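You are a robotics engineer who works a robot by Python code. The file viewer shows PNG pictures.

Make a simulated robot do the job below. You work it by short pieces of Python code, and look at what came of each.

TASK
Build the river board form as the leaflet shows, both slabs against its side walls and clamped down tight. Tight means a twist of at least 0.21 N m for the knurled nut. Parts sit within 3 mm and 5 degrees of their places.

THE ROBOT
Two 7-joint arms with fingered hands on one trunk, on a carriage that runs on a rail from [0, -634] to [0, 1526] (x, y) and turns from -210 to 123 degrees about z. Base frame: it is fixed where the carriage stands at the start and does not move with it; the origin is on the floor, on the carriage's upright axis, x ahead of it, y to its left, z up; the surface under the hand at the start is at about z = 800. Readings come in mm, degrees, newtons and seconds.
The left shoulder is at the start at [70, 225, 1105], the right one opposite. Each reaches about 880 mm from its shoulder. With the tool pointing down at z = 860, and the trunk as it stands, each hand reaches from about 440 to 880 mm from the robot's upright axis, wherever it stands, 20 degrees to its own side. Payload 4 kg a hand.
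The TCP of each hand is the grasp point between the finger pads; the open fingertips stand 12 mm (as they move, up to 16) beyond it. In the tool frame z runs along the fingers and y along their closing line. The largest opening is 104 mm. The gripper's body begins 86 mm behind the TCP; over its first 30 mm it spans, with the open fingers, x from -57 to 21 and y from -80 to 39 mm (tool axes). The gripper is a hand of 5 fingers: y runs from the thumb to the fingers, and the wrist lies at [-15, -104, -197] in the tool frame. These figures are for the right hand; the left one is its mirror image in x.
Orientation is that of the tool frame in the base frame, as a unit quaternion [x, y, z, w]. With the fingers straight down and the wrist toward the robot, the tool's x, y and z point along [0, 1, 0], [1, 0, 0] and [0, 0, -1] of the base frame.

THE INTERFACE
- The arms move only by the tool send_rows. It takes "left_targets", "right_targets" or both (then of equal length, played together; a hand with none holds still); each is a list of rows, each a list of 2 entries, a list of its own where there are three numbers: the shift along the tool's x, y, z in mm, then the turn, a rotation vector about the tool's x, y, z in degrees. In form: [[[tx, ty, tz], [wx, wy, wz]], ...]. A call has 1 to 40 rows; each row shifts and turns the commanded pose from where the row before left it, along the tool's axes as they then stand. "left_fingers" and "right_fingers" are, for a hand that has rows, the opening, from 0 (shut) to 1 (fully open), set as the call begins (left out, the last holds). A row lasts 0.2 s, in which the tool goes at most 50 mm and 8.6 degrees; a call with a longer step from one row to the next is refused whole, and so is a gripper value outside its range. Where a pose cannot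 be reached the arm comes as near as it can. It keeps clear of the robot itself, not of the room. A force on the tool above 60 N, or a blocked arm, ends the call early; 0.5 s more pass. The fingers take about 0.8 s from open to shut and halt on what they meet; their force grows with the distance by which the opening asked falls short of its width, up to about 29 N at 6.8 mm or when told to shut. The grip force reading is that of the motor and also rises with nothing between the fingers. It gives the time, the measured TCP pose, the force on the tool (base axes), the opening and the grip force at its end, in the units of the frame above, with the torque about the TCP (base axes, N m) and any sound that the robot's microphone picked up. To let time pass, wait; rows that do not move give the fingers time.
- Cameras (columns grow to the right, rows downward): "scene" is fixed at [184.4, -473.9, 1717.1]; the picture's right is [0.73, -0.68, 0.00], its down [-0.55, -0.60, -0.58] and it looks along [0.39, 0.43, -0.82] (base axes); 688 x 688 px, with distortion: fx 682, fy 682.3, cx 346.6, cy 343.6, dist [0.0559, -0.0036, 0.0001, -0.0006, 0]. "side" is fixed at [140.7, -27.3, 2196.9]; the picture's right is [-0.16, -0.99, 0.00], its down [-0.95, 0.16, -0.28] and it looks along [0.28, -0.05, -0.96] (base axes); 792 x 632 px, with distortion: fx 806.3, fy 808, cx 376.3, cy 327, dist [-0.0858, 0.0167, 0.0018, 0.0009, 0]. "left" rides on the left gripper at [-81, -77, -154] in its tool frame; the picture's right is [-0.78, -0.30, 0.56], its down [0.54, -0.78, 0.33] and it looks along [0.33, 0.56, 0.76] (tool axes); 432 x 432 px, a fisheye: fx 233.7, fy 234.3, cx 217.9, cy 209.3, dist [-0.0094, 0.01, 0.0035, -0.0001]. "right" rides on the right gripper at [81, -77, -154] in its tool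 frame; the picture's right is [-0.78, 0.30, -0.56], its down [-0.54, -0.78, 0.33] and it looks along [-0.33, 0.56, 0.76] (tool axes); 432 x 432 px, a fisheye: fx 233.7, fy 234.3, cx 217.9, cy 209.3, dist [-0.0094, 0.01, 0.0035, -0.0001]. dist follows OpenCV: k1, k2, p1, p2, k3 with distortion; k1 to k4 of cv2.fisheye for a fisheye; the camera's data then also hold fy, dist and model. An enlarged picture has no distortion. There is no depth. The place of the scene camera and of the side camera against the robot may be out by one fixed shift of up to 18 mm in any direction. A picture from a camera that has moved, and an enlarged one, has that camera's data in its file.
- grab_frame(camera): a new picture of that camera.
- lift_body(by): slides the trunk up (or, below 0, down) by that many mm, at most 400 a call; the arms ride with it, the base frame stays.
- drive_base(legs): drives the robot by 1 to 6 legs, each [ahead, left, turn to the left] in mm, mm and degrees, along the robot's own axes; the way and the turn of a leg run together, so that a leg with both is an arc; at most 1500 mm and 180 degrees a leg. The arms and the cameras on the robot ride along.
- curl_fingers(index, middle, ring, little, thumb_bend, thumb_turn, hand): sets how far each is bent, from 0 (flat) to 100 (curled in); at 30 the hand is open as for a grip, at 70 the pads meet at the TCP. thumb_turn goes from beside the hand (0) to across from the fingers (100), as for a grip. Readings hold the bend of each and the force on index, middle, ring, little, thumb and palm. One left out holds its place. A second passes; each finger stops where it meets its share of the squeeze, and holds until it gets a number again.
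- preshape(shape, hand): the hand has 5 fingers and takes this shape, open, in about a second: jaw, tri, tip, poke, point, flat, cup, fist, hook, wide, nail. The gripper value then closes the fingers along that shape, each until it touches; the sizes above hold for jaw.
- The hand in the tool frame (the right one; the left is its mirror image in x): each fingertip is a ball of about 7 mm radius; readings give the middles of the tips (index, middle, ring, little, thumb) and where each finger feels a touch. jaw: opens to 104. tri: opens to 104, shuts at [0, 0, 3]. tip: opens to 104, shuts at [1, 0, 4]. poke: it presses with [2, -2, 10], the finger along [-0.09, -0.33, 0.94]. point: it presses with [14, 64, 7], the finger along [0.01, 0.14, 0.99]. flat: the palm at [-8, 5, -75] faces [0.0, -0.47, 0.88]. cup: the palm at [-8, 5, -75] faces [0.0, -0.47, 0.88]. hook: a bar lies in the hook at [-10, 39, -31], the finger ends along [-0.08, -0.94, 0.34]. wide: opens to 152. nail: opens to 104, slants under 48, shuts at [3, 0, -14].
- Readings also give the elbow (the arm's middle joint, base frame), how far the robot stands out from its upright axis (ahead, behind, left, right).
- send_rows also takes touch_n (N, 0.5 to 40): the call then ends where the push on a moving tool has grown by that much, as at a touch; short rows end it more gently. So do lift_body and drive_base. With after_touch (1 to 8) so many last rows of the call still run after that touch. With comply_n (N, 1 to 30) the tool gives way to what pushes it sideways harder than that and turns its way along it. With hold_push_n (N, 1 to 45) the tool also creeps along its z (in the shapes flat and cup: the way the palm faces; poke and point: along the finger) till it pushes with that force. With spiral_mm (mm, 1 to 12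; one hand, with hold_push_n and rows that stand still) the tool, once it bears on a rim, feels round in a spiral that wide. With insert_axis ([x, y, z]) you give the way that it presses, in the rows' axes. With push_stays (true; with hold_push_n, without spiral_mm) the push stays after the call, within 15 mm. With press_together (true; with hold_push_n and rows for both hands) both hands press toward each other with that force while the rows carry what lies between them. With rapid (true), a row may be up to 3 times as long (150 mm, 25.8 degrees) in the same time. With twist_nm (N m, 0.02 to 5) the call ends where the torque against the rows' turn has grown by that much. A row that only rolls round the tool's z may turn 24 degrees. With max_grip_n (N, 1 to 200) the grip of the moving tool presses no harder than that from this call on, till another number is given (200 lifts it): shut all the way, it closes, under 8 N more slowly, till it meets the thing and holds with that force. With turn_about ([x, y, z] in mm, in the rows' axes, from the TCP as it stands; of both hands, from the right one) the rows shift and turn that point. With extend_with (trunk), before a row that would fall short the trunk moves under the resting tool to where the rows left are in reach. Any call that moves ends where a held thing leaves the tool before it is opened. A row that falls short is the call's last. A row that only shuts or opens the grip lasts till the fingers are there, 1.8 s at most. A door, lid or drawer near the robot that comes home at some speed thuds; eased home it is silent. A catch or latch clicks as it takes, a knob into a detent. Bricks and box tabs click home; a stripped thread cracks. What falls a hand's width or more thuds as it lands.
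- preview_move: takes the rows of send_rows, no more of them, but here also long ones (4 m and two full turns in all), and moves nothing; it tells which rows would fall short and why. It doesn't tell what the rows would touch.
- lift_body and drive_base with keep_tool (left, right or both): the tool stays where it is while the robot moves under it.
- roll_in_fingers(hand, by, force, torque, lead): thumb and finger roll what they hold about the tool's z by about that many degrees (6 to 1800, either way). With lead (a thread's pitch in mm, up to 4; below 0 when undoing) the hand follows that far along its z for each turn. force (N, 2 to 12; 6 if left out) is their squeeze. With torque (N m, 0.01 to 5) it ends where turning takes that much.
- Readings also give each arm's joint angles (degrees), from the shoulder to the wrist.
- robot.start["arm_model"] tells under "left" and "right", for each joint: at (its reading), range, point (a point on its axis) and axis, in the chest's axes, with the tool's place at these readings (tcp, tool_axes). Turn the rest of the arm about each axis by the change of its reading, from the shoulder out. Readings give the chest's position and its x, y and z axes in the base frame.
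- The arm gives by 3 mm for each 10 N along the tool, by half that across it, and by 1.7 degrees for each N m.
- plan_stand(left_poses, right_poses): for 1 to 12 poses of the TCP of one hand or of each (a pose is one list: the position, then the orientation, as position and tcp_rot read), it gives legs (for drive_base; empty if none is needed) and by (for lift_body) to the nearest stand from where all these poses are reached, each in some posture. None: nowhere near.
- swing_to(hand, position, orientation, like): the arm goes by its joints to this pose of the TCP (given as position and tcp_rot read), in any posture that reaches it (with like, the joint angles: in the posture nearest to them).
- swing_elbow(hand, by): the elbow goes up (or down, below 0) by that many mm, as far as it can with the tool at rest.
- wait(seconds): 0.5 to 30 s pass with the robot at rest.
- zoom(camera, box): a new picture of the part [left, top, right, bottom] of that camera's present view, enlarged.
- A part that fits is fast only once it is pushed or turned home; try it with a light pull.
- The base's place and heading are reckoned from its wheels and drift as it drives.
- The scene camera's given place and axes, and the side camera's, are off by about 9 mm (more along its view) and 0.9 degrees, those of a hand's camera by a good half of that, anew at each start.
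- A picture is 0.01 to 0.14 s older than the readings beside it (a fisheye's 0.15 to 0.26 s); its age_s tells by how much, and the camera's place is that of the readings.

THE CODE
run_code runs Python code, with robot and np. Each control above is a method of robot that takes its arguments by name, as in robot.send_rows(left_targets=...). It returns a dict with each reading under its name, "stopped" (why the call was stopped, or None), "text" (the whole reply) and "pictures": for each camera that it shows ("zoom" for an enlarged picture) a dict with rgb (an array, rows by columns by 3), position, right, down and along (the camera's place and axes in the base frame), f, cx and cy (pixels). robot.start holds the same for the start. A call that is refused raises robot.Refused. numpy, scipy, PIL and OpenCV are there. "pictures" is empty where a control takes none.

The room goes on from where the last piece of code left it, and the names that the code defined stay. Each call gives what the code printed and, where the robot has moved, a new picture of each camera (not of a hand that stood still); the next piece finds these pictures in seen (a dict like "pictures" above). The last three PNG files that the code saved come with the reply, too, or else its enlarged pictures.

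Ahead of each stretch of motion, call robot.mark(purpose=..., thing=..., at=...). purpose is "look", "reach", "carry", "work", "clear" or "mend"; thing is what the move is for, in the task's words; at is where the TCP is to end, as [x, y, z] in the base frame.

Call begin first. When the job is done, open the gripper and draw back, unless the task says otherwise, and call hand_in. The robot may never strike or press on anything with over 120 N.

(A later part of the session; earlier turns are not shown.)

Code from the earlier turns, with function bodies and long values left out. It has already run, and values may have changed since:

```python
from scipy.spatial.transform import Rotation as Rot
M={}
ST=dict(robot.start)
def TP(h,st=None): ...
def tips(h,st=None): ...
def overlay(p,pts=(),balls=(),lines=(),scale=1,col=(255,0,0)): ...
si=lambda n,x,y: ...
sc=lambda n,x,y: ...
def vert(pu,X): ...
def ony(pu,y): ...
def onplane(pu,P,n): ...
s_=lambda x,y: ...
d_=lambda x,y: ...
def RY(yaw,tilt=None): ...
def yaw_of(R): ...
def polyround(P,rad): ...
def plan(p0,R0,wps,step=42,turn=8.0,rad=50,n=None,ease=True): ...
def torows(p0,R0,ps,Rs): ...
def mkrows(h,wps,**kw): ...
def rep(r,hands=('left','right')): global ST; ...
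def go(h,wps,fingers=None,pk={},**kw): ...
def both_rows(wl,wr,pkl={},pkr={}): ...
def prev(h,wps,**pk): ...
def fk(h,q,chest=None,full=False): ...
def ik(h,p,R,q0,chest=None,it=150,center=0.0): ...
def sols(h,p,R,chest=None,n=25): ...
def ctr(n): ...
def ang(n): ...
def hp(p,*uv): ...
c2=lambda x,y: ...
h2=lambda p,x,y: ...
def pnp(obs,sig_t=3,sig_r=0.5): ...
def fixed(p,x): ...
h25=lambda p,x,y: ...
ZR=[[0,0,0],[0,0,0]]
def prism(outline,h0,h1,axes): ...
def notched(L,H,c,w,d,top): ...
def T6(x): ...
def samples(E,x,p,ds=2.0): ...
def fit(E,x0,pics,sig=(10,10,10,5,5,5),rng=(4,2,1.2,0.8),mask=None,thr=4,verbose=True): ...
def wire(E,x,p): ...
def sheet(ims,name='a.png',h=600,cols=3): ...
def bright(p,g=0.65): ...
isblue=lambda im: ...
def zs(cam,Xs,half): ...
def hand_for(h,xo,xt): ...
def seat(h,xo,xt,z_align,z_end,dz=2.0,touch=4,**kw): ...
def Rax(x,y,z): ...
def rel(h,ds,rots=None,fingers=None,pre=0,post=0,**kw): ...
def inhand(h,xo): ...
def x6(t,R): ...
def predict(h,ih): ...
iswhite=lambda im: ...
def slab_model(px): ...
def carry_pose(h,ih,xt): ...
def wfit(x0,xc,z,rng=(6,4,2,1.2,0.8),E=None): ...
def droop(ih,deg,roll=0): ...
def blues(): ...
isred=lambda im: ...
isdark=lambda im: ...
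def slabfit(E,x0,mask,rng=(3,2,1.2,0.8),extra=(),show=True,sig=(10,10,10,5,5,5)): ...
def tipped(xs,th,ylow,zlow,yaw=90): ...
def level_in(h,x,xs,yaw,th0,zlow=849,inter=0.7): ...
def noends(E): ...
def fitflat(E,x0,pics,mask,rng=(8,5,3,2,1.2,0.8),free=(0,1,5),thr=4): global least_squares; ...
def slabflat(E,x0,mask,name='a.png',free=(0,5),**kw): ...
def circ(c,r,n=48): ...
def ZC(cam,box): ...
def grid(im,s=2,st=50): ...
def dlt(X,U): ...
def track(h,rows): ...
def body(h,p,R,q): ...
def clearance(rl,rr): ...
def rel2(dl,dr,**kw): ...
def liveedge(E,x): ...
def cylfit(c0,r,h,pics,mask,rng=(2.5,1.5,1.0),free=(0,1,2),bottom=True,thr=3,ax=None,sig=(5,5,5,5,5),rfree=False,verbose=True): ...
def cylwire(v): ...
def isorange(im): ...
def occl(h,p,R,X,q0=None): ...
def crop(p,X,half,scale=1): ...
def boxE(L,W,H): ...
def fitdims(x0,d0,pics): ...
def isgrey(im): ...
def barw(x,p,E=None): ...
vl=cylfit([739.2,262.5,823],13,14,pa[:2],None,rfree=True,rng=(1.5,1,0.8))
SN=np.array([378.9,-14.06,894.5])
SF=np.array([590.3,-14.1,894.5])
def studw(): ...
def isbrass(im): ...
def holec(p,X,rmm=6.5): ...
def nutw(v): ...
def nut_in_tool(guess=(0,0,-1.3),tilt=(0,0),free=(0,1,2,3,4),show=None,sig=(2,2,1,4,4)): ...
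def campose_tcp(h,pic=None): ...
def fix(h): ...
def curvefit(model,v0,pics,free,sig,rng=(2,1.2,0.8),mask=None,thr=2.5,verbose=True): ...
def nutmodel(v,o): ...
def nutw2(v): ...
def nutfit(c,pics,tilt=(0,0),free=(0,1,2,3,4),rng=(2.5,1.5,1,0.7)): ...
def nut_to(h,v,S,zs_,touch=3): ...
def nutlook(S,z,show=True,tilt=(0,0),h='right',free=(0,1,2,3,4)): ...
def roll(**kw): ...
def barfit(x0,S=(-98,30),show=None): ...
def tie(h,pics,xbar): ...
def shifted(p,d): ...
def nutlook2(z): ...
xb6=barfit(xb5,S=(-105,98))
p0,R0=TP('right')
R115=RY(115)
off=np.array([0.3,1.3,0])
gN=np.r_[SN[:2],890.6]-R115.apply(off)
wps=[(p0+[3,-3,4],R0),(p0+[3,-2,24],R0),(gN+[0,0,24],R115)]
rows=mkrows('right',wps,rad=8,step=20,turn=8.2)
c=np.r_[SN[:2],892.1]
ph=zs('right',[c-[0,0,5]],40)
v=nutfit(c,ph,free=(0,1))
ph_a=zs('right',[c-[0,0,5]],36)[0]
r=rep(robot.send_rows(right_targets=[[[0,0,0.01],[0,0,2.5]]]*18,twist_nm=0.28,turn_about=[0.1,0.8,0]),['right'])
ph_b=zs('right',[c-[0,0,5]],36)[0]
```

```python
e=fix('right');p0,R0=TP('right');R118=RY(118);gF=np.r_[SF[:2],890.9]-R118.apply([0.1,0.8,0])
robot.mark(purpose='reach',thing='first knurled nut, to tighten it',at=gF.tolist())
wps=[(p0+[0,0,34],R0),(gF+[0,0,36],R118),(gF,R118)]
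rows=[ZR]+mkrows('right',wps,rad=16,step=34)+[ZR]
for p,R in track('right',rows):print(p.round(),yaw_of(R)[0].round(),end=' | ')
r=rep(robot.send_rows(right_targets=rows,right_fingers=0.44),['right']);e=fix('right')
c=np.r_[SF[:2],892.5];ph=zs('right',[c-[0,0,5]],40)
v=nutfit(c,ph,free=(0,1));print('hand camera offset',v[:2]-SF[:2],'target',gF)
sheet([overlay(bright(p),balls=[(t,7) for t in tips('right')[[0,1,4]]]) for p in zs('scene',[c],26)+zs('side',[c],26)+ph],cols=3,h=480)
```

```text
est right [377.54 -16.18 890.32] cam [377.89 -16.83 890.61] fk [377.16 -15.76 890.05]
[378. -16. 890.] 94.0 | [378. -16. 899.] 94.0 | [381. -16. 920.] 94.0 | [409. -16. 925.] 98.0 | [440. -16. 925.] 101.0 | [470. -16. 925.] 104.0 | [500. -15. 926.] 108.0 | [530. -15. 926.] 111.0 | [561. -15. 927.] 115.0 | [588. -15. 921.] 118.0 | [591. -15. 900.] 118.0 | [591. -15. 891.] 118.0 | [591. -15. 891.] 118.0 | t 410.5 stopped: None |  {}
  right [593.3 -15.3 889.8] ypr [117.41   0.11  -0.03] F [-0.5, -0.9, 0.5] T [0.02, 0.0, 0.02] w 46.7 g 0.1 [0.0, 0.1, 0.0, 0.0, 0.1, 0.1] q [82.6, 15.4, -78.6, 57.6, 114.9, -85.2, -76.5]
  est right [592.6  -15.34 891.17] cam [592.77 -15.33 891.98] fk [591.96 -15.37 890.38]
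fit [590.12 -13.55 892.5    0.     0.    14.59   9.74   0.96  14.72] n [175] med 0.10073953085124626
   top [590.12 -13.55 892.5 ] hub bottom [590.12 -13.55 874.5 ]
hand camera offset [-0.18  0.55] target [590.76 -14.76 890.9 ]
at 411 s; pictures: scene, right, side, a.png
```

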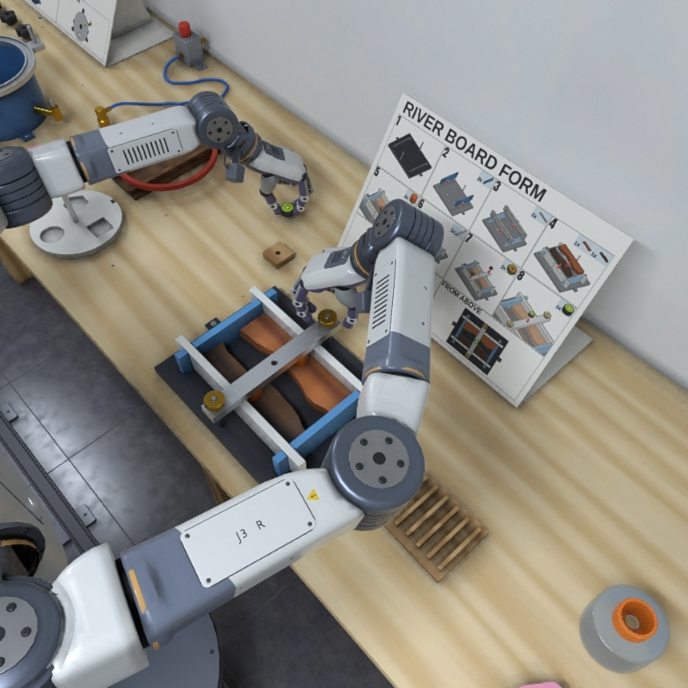

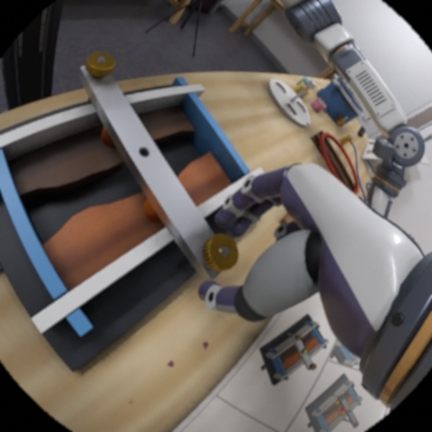

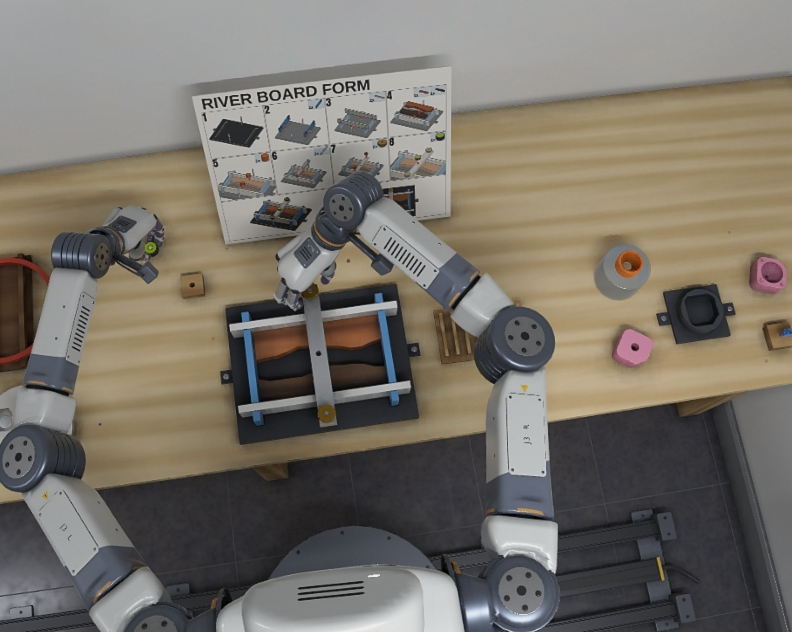

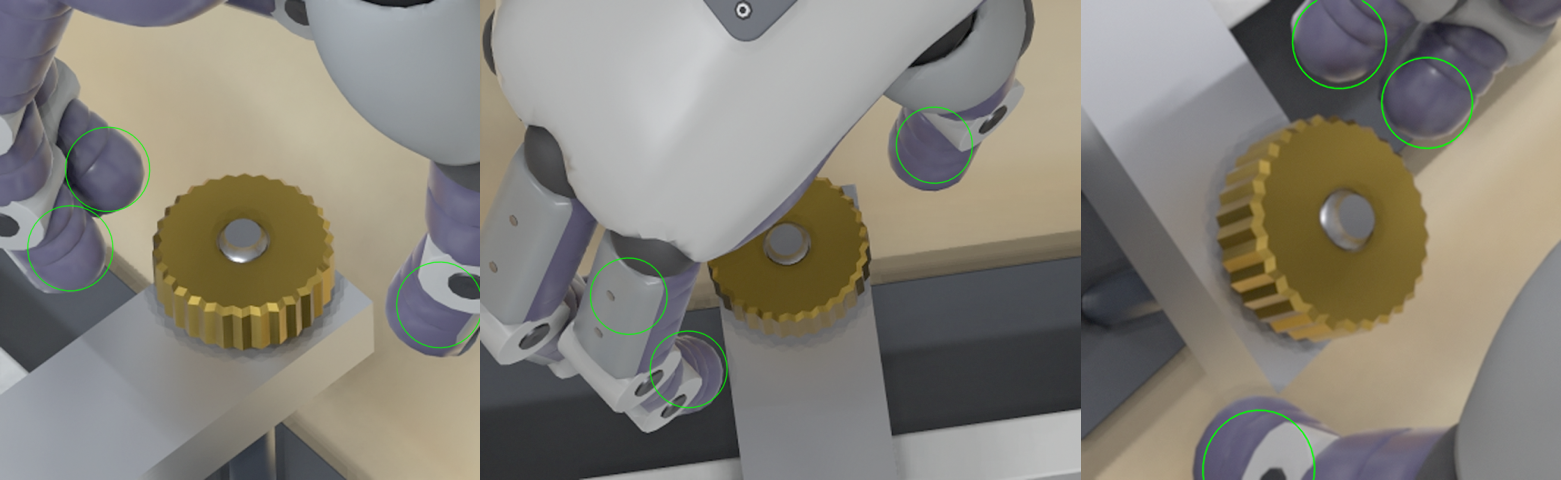

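```python
robot.mark(purpose='work',thing='first knurled nut, tighten',at=gF.tolist())
r=rel('right',[[-1.4,0.6,0]],post=6,fingers=0,max_grip_n=24);e=fix('right')
print(r['right_fingertips'],r.get('right_touch'))
ph_a=zs('right',[c-[0,0,5]],36)[0]
if 17<r['right_width']<22 and np.linalg.norm(r['right_mean force'])<5:
    r=rep(robot.send_rows(right_targets=[[[0,0,0.012],[0,0,3.0]]]*30,twist_nm=0.28,turn_about=[0.1,0.8,0]),['right'])
    print([l for l in r['text'].split('\n') if not l.startswith(('left_','right_','trunk','robot x','stands','chest','time_s'))])
    print(r['right_fingertips'],r.get('right_touch'))
ph_b=zs('right',[c-[0,0,5]],36)[0];sheet([bright(ph_a)['rgb'],bright(ph_b)['rgb']],cols=2,h=600)
```

```text
t 412.4 stopped: None |  {'left_mean force': [0.01, -0.02, 0.0], 'right_mean force': [-0.46, 0.86, 0.13]}
  right [590.1 -15.7 890.7] ypr [117.41   0.14   0.08] F [-0.1, 1.9, 0.1] T [0.02, 0.02, -0.01] w 20.2 g 21.4 [8.9, 9.8, 0.0, 0.0, 16.7, 0.0] q [82.5, 15.6, -78.5, 58.2, 114.8, -85.0, -76.2]
  est right [590.75 -14.78 890.17] cam [591.1  -14.73 889.87] fk [590.44 -14.4  890.47]
[[7.7, 17.3, 4.5], [-9.5, 17.1, 3.5], [-25.3, -6.4, -60.8], [-35.4, -7.9, -66.0], [0.3, -19.2, 2.6]] [[6.4, 13.4, 4.0], [-6.6, 13.9, 4.3], None, None, [-0.2, -13.4, 3.2]]
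t 420.8 stopped: None |  {}
  right [590.9 -14.4 889.2] ypr [27.74 -0.37  0.18] F [4.0, 1.9, 0.3] T [0.03, -0.06, 0.29] w 18.9 g 23.8 [15.1, 11.9, 0.1, 0.0, 21.3, 0.0] q [92.6, 28.7, -96.5, 99.5, 62.4, -58.7, 52.5]
["right joints allow a turn about the tool's z of: [160.0, -140.0]"]
[[10.2, 15.2, 3.2], [-10.2, 17.2, 4.3], [-24.9, -4.1, -66.0], [-36.0, -4.7, -70.7], [-1.2, -18.1, 2.7]] [[8.6, 13.0, 4.5], [-7.3, 12.8, 4.5], None, None, [-0.5, -13.7, 1.7]]
at 421 s; pictures: scene, right, side, a.png
```

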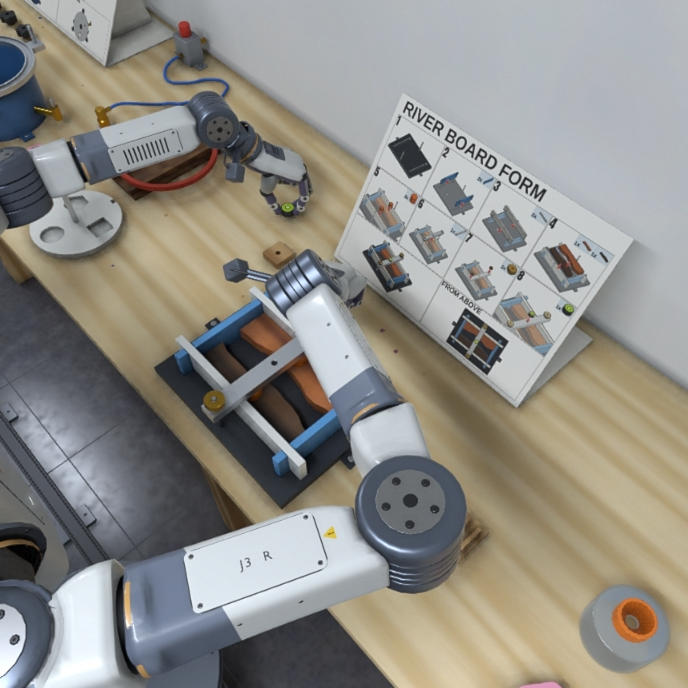

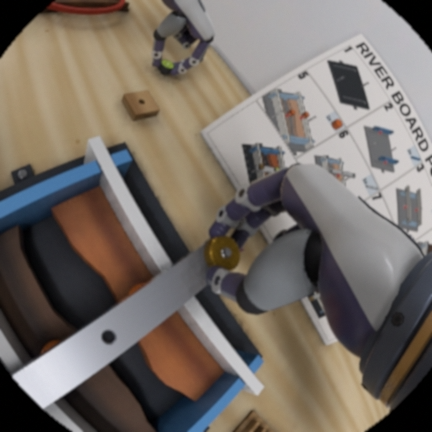

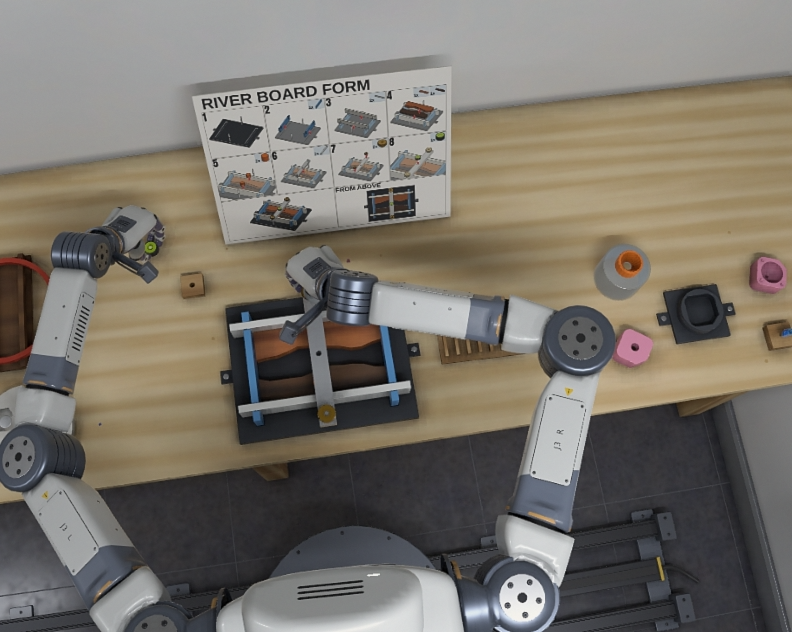

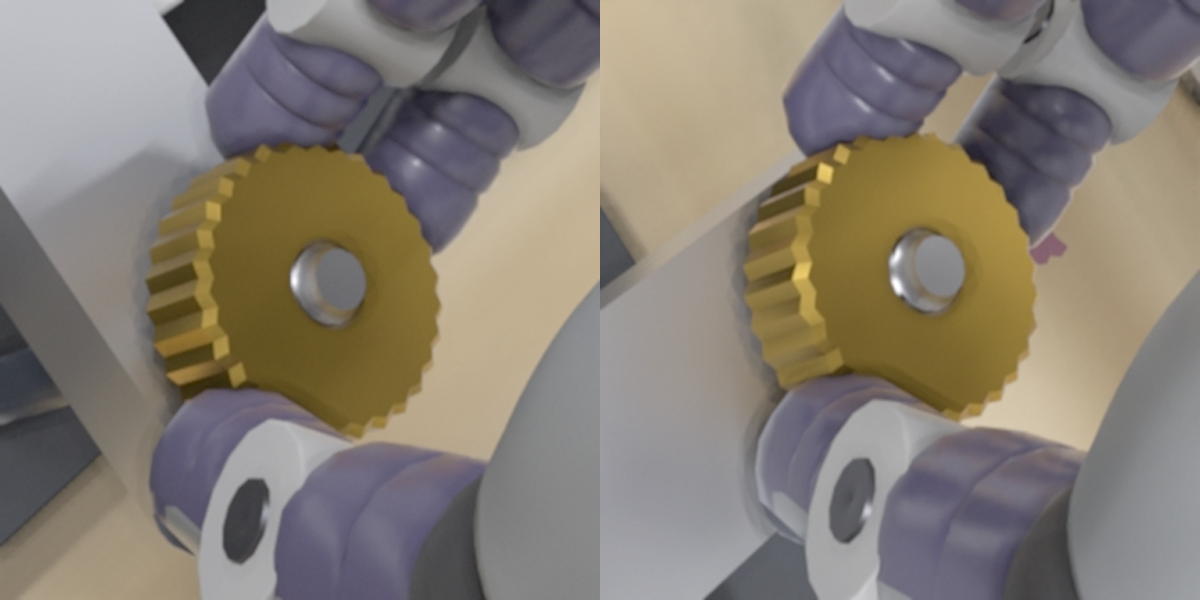

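```python
r=rep(robot.send_rows(right_targets=[[[0,0,0],[0,0,2.0]]]*6,twist_nm=0.06,turn_about=[0.1,0.8,0]),['right'])
print([l for l in r['text'].split('\n') if not l.startswith(('left_','right_','trunk','robot x','stands','chest','time_s'))])
xb7=barfit(xb6,S=(-70,20))
pl,Rl=TP('left');e=fix('left');print(ST['left_fingertips'],ST['left_width'])
pa=zs('scene',[[739,262,815]],20)+zs('side',[[739,262,815]],20)+zs('left',[[739,262,815]],34)
sheet([overlay(bright(p),lines=cylwire(vl)) for p in pa],cols=3,h=520)
```

```text
t 422.2 stopped: stopped in row 5 (right hand): the torque grew by the amount asked; the commanded pose is now the measured one |  {}
  right [589.4 -12.2 889. ] ypr [22.75 -0.29  0.22] F [1.5, 0.7, -0.3] T [0.03, -0.01, 0.26] w 18.6 g 24.0 [17.7, 11.7, 0.1, 0.0, 21.8, 0.0] q [92.4, 27.5, -96.2, 99.7, 60.0, -62.0, 58.6]
["right joints allow a turn about the tool's z of: [160.0, -150.0]", 'stopped in row 5 (right hand): the torque grew by the amount asked; the commanded pose is now the measured one']
fit [484.46 -14.43 860.39  -0.16  -0.24  -0.11] n [68, 83, 73, 69] med 0.02316571807565946
   bar bottom at studs [378.76 -14.23 859.95] [590.16 -14.64 860.83]
  est left [738.85 262.49 820.39] cam [738.62 261.89 819.64] fk [738.9  263.33 821.47]
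[[-8.8, 15.6, 4.2], [9.1, 15.6, 3.8], [25.8, -4.1, -65.9], [36.9, -5.8, -71.4], [-0.1, -16.6, 2.7]] 15.1
at 422 s; pictures: scene, right, side, a.png
```

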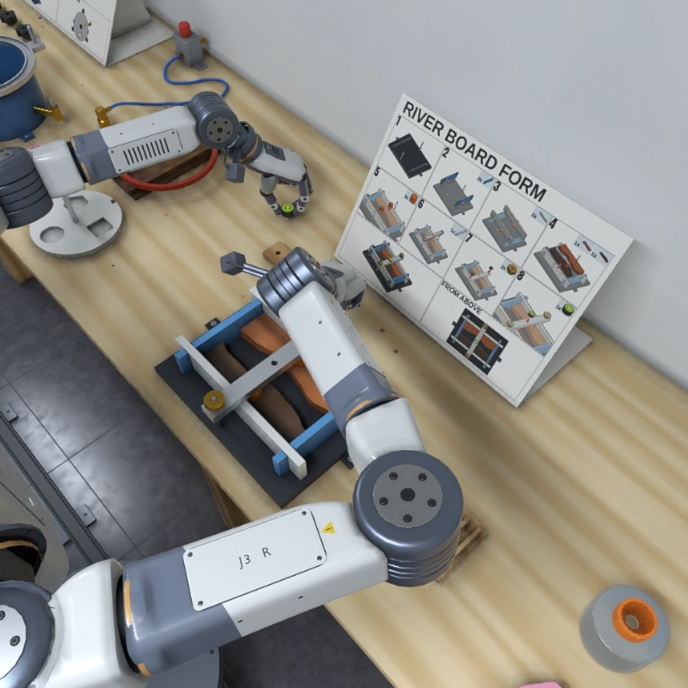

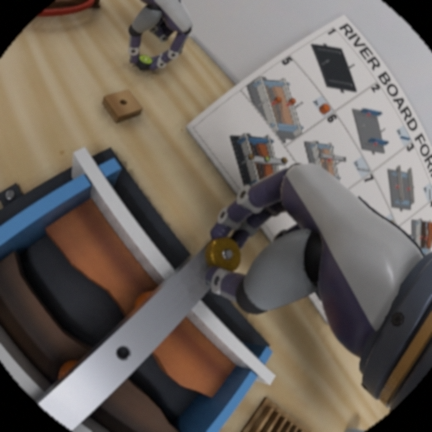

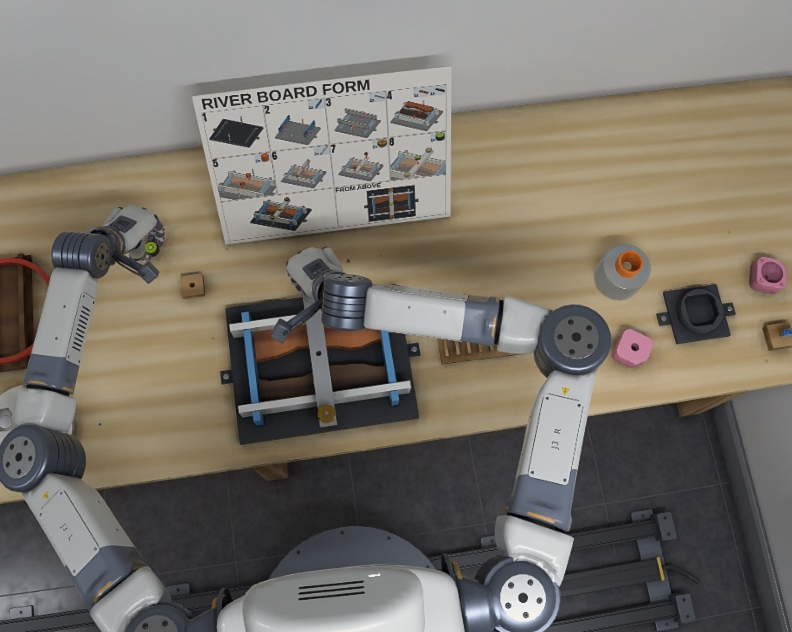

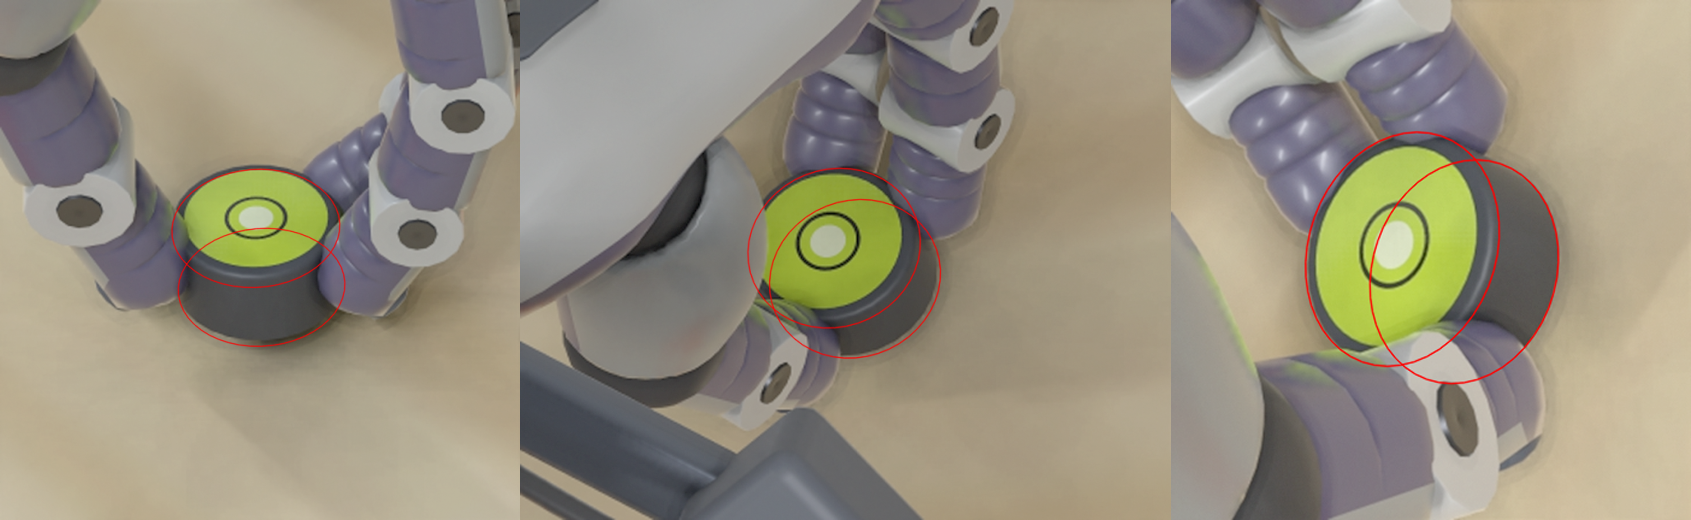

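```python
def levmodel(v,o):
    R=Rot.from_rotvec(np.radians([v[3],v[4],0]));ol=R.inv().apply(o-v[:3]);a0=np.arctan2(ol[1],ol[0]);S=[];D=[];w=[]
    def arc(r,z,A,wt):
        for a in A:S.append([r*np.cos(a),r*np.sin(a),z]);D.append([-np.sin(a),np.cos(a),0]);w.append(wt)
    arc(v[5],0,np.linspace(0,2*np.pi,60,endpoint=False),1.2)
    arc(v[7],-v[6],a0+np.linspace(-1.3,1.3,30),.7)
    return R.apply(S)+v[:3],R.apply(D),np.array(w)
def levw(v):
    R=Rot.from_rotvec(np.radians([v[3],v[4],0]));return [R.apply(circ([0,0,z],r))+v[:3] for r,z in((v[5],0),(v[7],-v[6]),(4,-22.3))]
pm=[crop(M[k],[739,262.5,815],80,2) for k in('scene0','side0')]
LV=curvefit(levmodel,[739,262.5,823,0,0,11.3,13.3,12.8],pm,(0,1,2,5,6,7),[2,2,2,3,3,.5,1,.3],rng=(1.2,0.8,0.6))
def levfit(c,pics,tilt=(0,0),free=(0,1,2,3,4),rng=(1.5,1,0.7)):
    v=curvefit(levmodel,np.r_[c,tilt,LV[5:]],pics,free,[3,3,3,4,4,1,1,1],rng=rng)
    R=Rot.from_rotvec(np.radians([v[3],v[4],0]));print('   top',v[:3],'pin end',v[:3]+R.apply([0,0,-22.3]));return v
v=levfit(LV[:3],pa[:2]);vh=levfit(LV[:3],pa[2:])
sheet([overlay(bright(p),lines=levw(LV)) for p in pm]+[overlay(bright(p),lines=levw(v)) for p in pa[:2]]+[overlay(bright(pa[2]),lines=levw(vh))],cols=3,h=460)
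pl,Rl=TP('left');itl=Rl.inv().apply(v[:3]-pl);print(itl)
e=fix('right');pr_,Rr=TP('right');Rn=RY(-90)
tg=np.r_[xb7[:2],874.4+5+22.3]-Rn.apply(itl);print(tg)
wl=[(pl+[0,0,90],Rl),([tg[0]+10,tg[1]+16,928],Rn),(tg,Rn)]
wr=[(pr_+[0,0,45],Rr),([600,-200,960],RY(30))]
rl=mkrows('left',wl,rad=28,step=40,turn=8.2);rr=[ZR]+mkrows('right',wr,rad=20,step=36);print(len(rl),len(rr))
rr=rr+[ZR]*(len(rl)-len(rr));clearance(rl,rr);print(occl('right',[600,-200,960],RY(30),[[484.5,-14,890],[379,-14,890],[590,-14,890]]))
```

```text
fit [739.16 262.74 823.02   0.     0.    11.04  13.3   12.8 ] n [89, 90] med 0.05098417999256397
fit [739.37 262.97 823.16  -0.73   2.59  11.04  13.3   12.8 ] n [88, 78] med 0.025015747744918
   top [739.37 262.97 823.16] pin end [738.36 262.69 800.89]
fit [739.65 262.67 821.63  -0.7    2.44  11.04  13.3   12.8 ] n [85] med 0.03900293230941096
   top [739.65 262.67 821.63] pin end [738.7  262.4  799.35]
[ 0.69  0.19 -2.77]
  est right [589.16 -12.78 889.99] cam [589.4  -13.03 890.64] fk [588.6  -12.6  889.31]
[483.77 -14.25 898.93]
15 10
clear [184. 186. 187. 196. 201. 211. 214. 216. 211. 196. 171. 144. 123. 116. 116.] 
 [ 72.  28. -68. 101.  90. -71. -23.] [ 98.  53. -91. 101.  83. -59.  20.]
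(array([ 64., 139.,  -1., 136., 186., 123.]), array([ 99.,  53., -93., 101.,  84., -58.,  20.]), np.float64(0.0))
at 422 s; pictures: a.png
```

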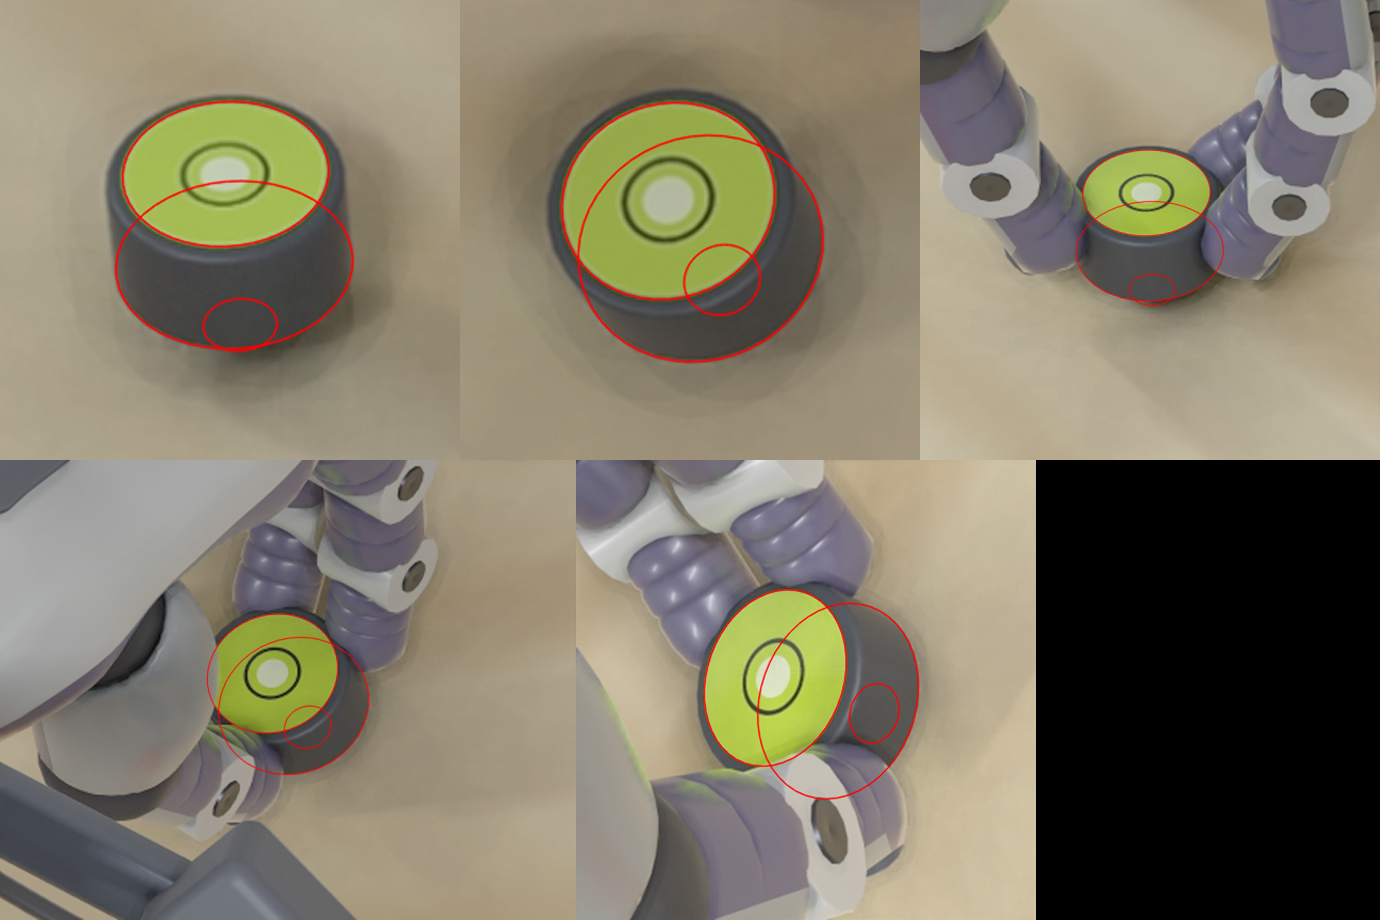

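```python
Rv=Rot.from_rotvec(np.radians([-0.72,2.5,0]));Rn=Rot.from_euler('z',-59.65,degrees=True)*Rv.inv()*Rl;print(yaw_of(Rn))
tg=np.r_[xb7[:2],874.4+5+22.3]-Rn.apply(itl)
wl=[(pl+[0,0,90],Rl),([tg[0]+10,tg[1]+16,928],Rn),(tg,Rn)]
wr=[(pr_+[0,0,50],Rr),([540,-300,975],RY(40))]
rl=[ZR]+mkrows('left',wl,rad=28,step=40,turn=8.2)+[ZR];rr=[ZR]+mkrows('right',wr,rad=22,step=36)
rr=rr+[ZR]*(len(rl)-len(rr));clearance(rl,rr);print(occl('right',[540,-300,975],RY(40),[[484.5,-14,890],[379,-14,890],[590,-14,890]]))
robot.mark(purpose='carry',thing='level into the middle hole of the bar',at=[tg[0],tg[1],885])
r=rep(robot.send_rows(left_targets=rl,right_targets=rr,right_fingers=0.5));e=fix('left')
p,R=TP('left');c=p+R.apply(itl);print(c)
pa=zs('scene',[c-[0,0,10]],20)+zs('side',[c-[0,0,10]],20);ph=zs('left',[c-[0,0,12]],44)
vh=levfit(c,ph,rng=(2.5,1.5,1,0.7));v=levfit(vh[:3],pa,tilt=vh[3:5],free=(0,1,2),rng=(2.5,1.5,1,0.7))
sheet([overlay(bright(p),lines=levw(v)+barw(xb7,p)) for p in pa]+[overlay(bright(p),lines=levw(vh)+barw(xb7,p)) for p in ph],cols=3,h=540)
```

```text
[-90.02  -2.06  -1.5 ]
clear [181. 182. 183. 209. 231. 244. 253. 254. 256. 259. 263. 258. 239. 219. 203. 198. 198.] 
 [ 71.  29. -68. 103.  89. -69. -23.] [ 98.  71. -88. 105.  99. -62.  -6.]
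(array([ 99., 137.,  89., 241., 257., 239.]), array([101.,  71., -92., 105., 100., -61.,  -7.]), np.float64(0.0))
t 426.7 stopped: None |  {}
  left [485.8 -14.  899.6] ypr [-90.03  -1.83  -1.6 ] F [1.0, 0.7, -0.7] T [-0.01, 0.04, 0.01] w 15.1 g 18.6 [8.9, 10.5, 0.0, 0.0, 18.1, 0.0] q [70.0, 29.3, -66.7, 103.0, 88.3, -69.7, -23.1]
  right [ 536.3 -300.3  974.8] ypr [39.07 -0.36 -0.04] F [0.3, -0.6, 0.3] T [0.01, 0.01, 0.02] w 52.9 g 0.1 [0.1, 0.0, 0.0, 0.0, 0.1, 0.0] q [96.4, 72.0, -86.5, 106.5, 97.4, -61.5, -4.7]
  est left [485.36 -13.61 898.46] cam [485.55 -13.04 897.59] fk [484.78 -14.46 899.5 ]
[485.96 -13.72 901.25]
fit [485.72 -13.37 899.81  -0.15  -0.63  11.04  13.3   12.8 ] n [83] med 0.009284632198660919
   top [485.72 -13.37 899.81] pin end [485.96 -13.43 877.51]
fit [484.06 -13.84 900.26  -0.15  -0.63  11.04  13.3   12.8 ] n [64, 60] med 0.11520748627052643
   top [484.06 -13.84 900.26] pin end [484.3  -13.9  877.96]
at 427 s; pictures: scene, right, left, side, a.png
```

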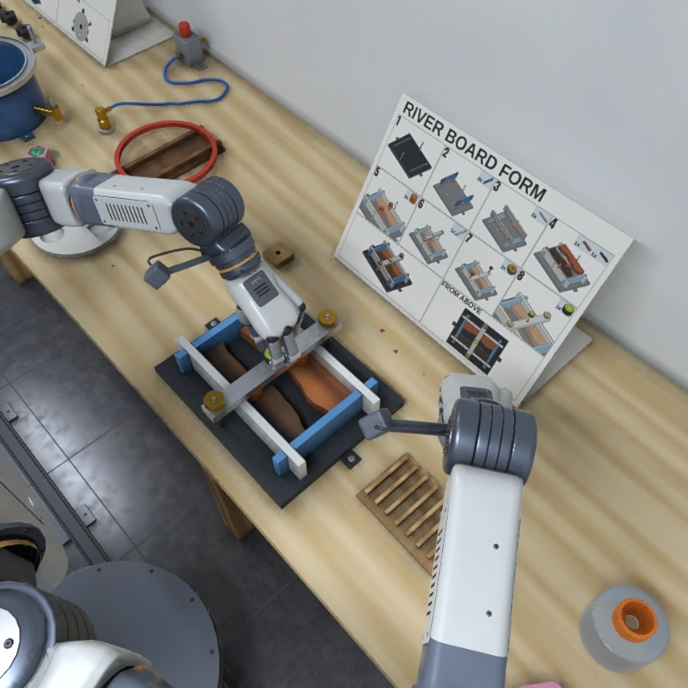

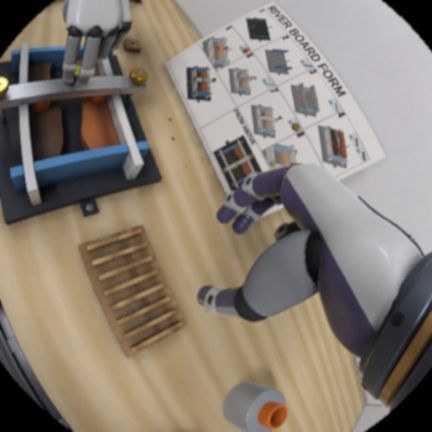

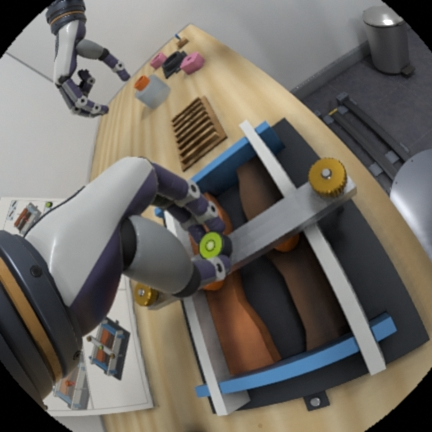

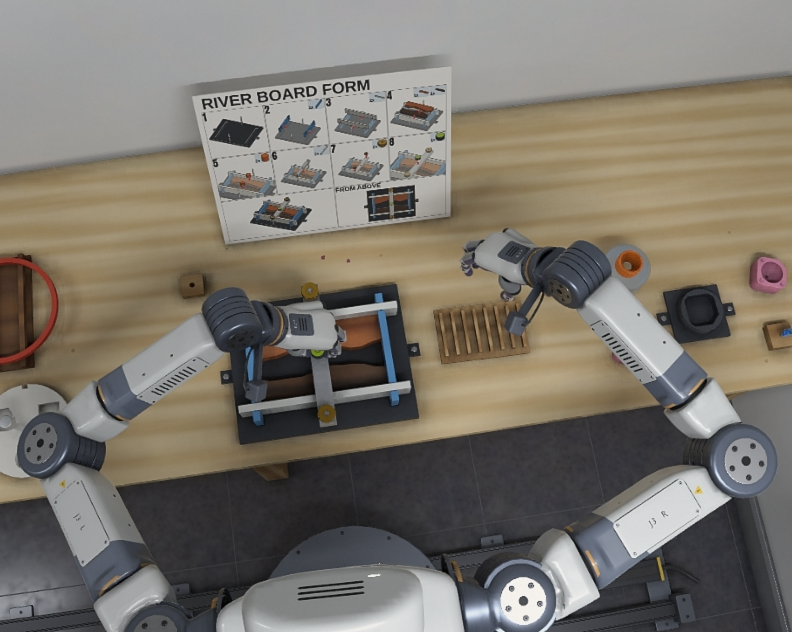

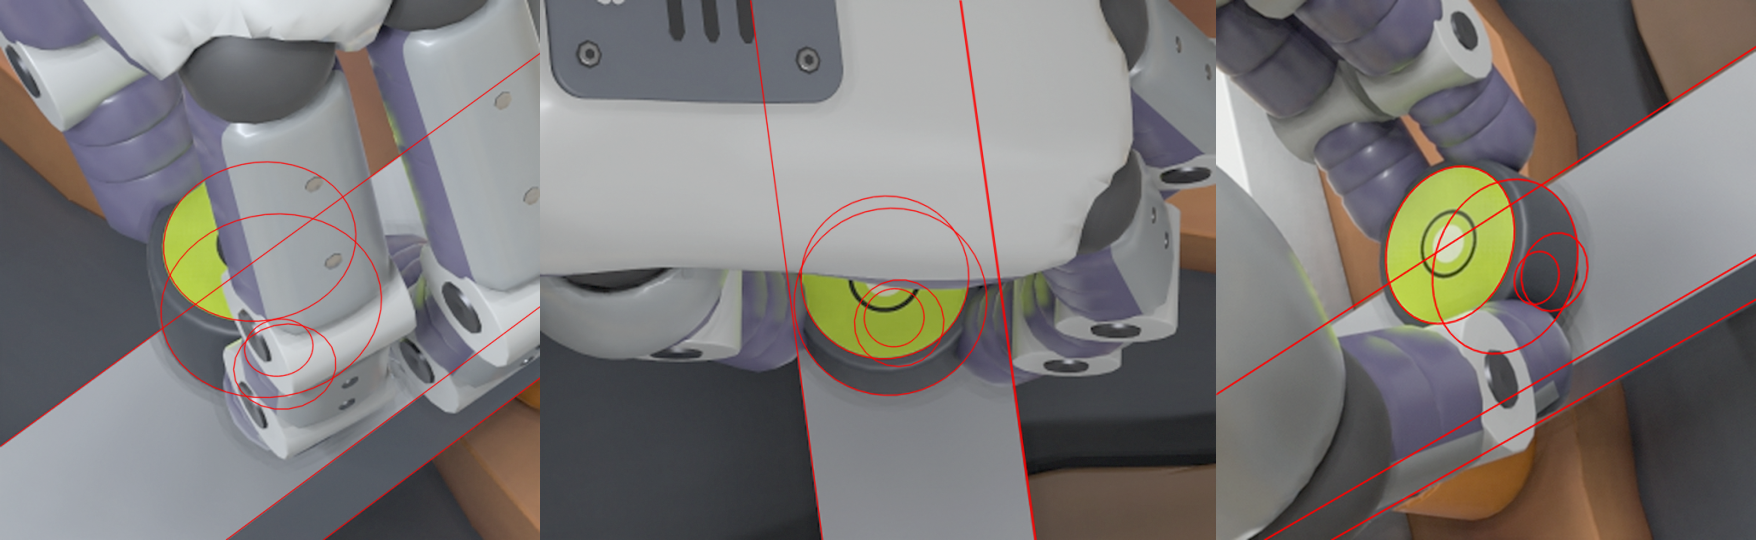

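```python
r=rel('left',[[0.15,-0.5,-z] for z in(1.5,3,5,7.5,10,11.5,13,14.5,16)],touch_n=4);e=fix('left')
print(r.get('left_touch'),[l for l in r['text'].split('\n') if 'heard' in l])
p,R=TP('left');c=np.r_[484.4,-14.3,(p+R.apply(itl))[2]-0.5]
pa=zs('scene',[c-[0,0,10]],20)+zs('side',[c-[0,0,10]],20);ph=zs('left',[c-[0,0,12]],44)
vh=levfit(c,ph,rng=(2.5,1.5,1,0.7));v=levfit(c,pa,tilt=vh[3:5],free=(0,1,2),rng=(2.5,1.5,1,0.7))
sheet([overlay(bright(p),lines=levw(v)) for p in pa]+[bright(p)['rgb'] for p in ph],cols=3,h=540)
```

```text
t 429.3 stopped: stopped in row 9 (left hand): the force on the tool changed by as much as was asked; the commanded pose now lies on the row's line, as far along as the tool got |  {}
  left [484.  -14.3 886.2] ypr [-90.03  -1.83  -1.6 ] F [-0.6, 0.4, 1.1] T [0.0, 0.01, 0.01] w 15.7 g 18.0 [8.0, 11.3, 0.0, 0.1, 17.8, 0.0] q [68.7, 29.3, -67.3, 102.8, 87.3, -68.7, -23.7]
  est left [484.23 -14.75 885.81] cam [484.15 -14.54 885.39] fk [484.49 -15.36 886.39]
[[-6.6, 10.6, 3.9], [7.2, 10.9, 4.0], None, None, [-0.2, -12.5, 3.5]] ['heard: snap']
fit [484.75 -14.47 888.12   0.39   0.03  11.04  13.3   12.8 ] n [84] med 0.009680021293123063
   top [484.75 -14.47 888.12] pin end [484.74 -14.32 865.82]
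fit [484.7  -14.4  887.27   0.39   0.03  11.04  13.3   12.8 ] n [64, 59] med 0.08490107996565868
   top [484.7  -14.4  887.27] pin end [484.69 -14.25 864.97]
at 429 s; pictures: scene, left, side, a.png
```

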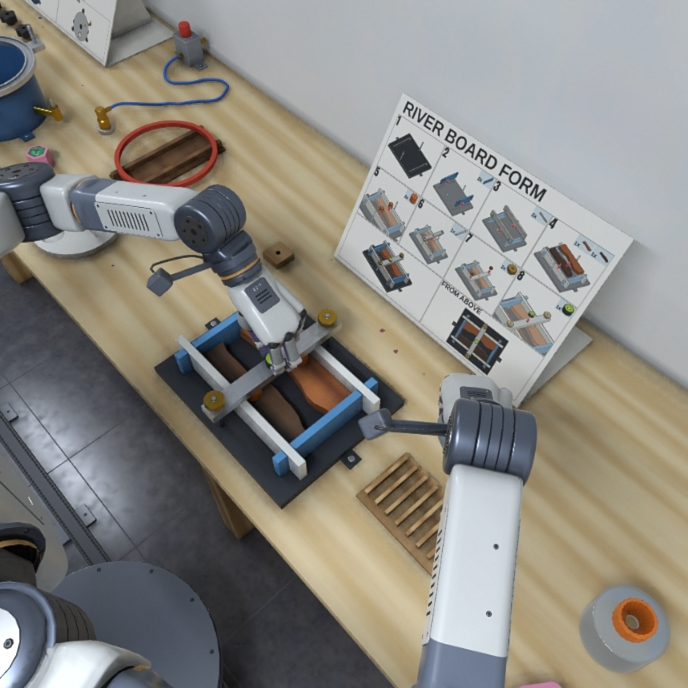

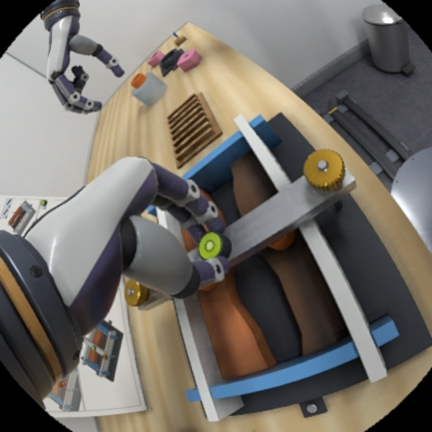

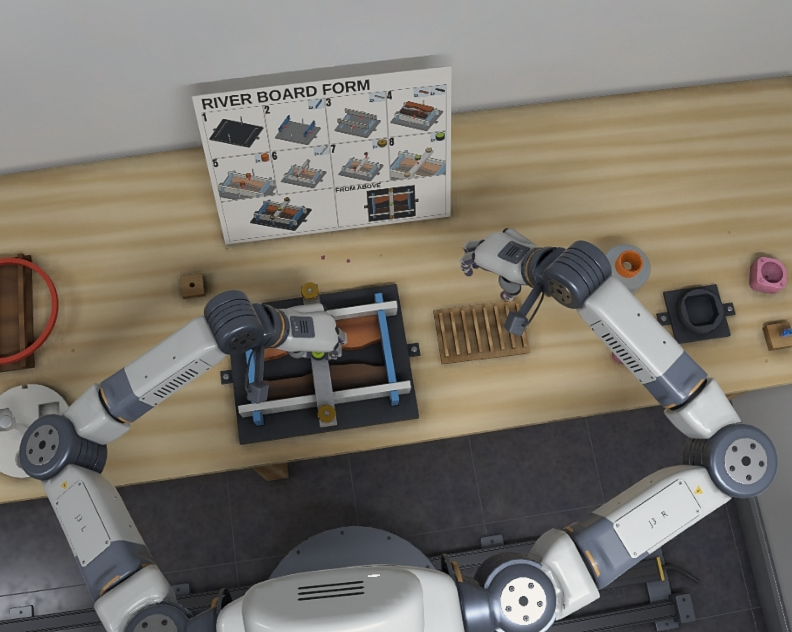

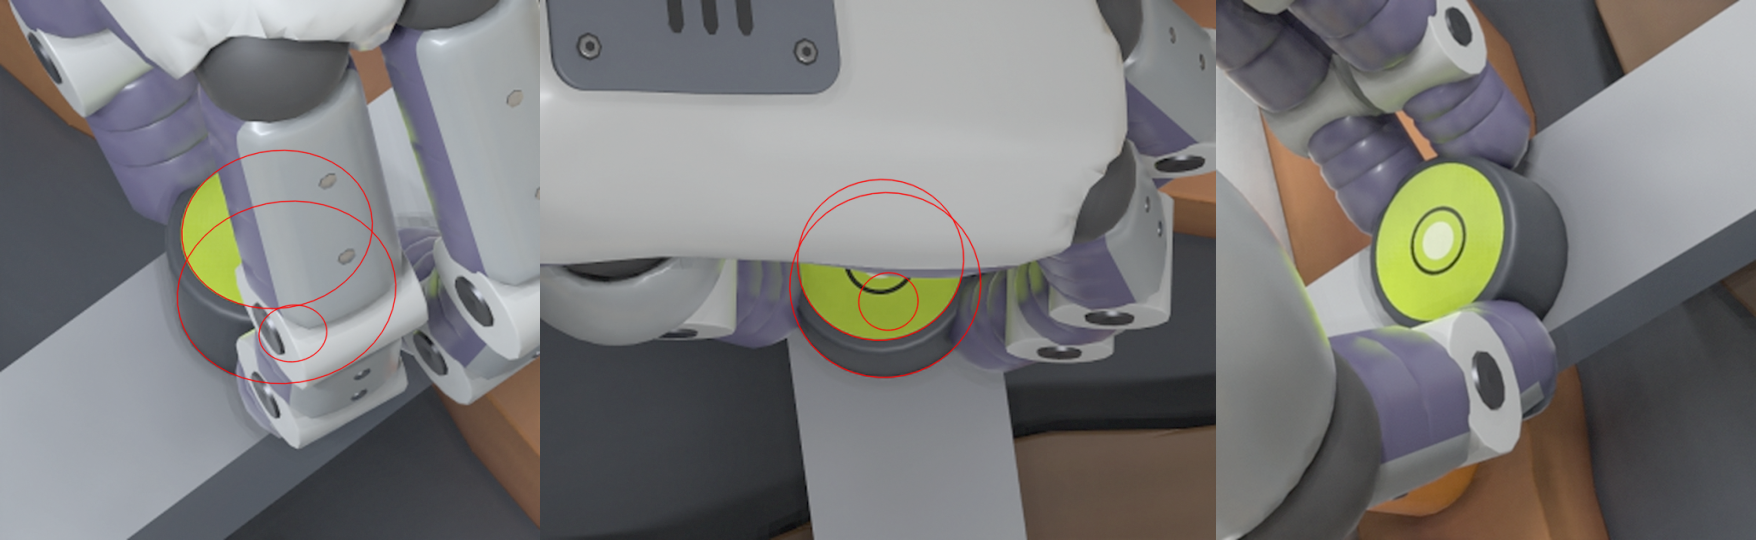

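```python
robot.mark(purpose='work',thing='level, light pull check',at=[484.2,-14.7,887])
r=rel('left',[[0,0,z] for z in(0.5,1.0,1.5,2.0)],post=2,touch_n=3);e=fix('left')
print([l for l in r['text'].split('\n') if 'heard' in l])
pa=zs('scene',[c-[0,0,10]],20)+zs('side',[c-[0,0,10]],20)
v2_=levfit(v[:3],pa,tilt=vh[3:5],free=(0,1,2),rng=(2.5,1.5,1,0.7))
```

```text
t 430.6 stopped: stopped in row 4 (left hand): the force on the tool changed by as much as was asked; the commanded pose now lies on the row's line, as far along as the tool got |  {}
  left [484.1 -14.4 886.3] ypr [-90.03  -1.83  -1.6 ] F [0.2, 0.0, -1.1] T [-0.02, 0.01, -0.02] w 15.7 g 17.3 [8.0, 10.5, 0.0, 0.1, 17.9, 0.0] q [68.7, 29.3, -67.3, 102.7, 87.3, -68.8, -23.7]
  est left [484.42 -14.57 885.77] cam [484.25 -14.54 885.49] fk [484.9  -14.71 886.03]
[]
fit [484.74 -14.37 887.22   0.39   0.03  11.04  13.3   12.8 ] n [63, 57] med 0.0884102620708093
   top [484.74 -14.37 887.22] pin end [484.73 -14.22 864.92]
at 431 s; pictures: scene, side, 924_zoom.png, 925_zoom.png
```

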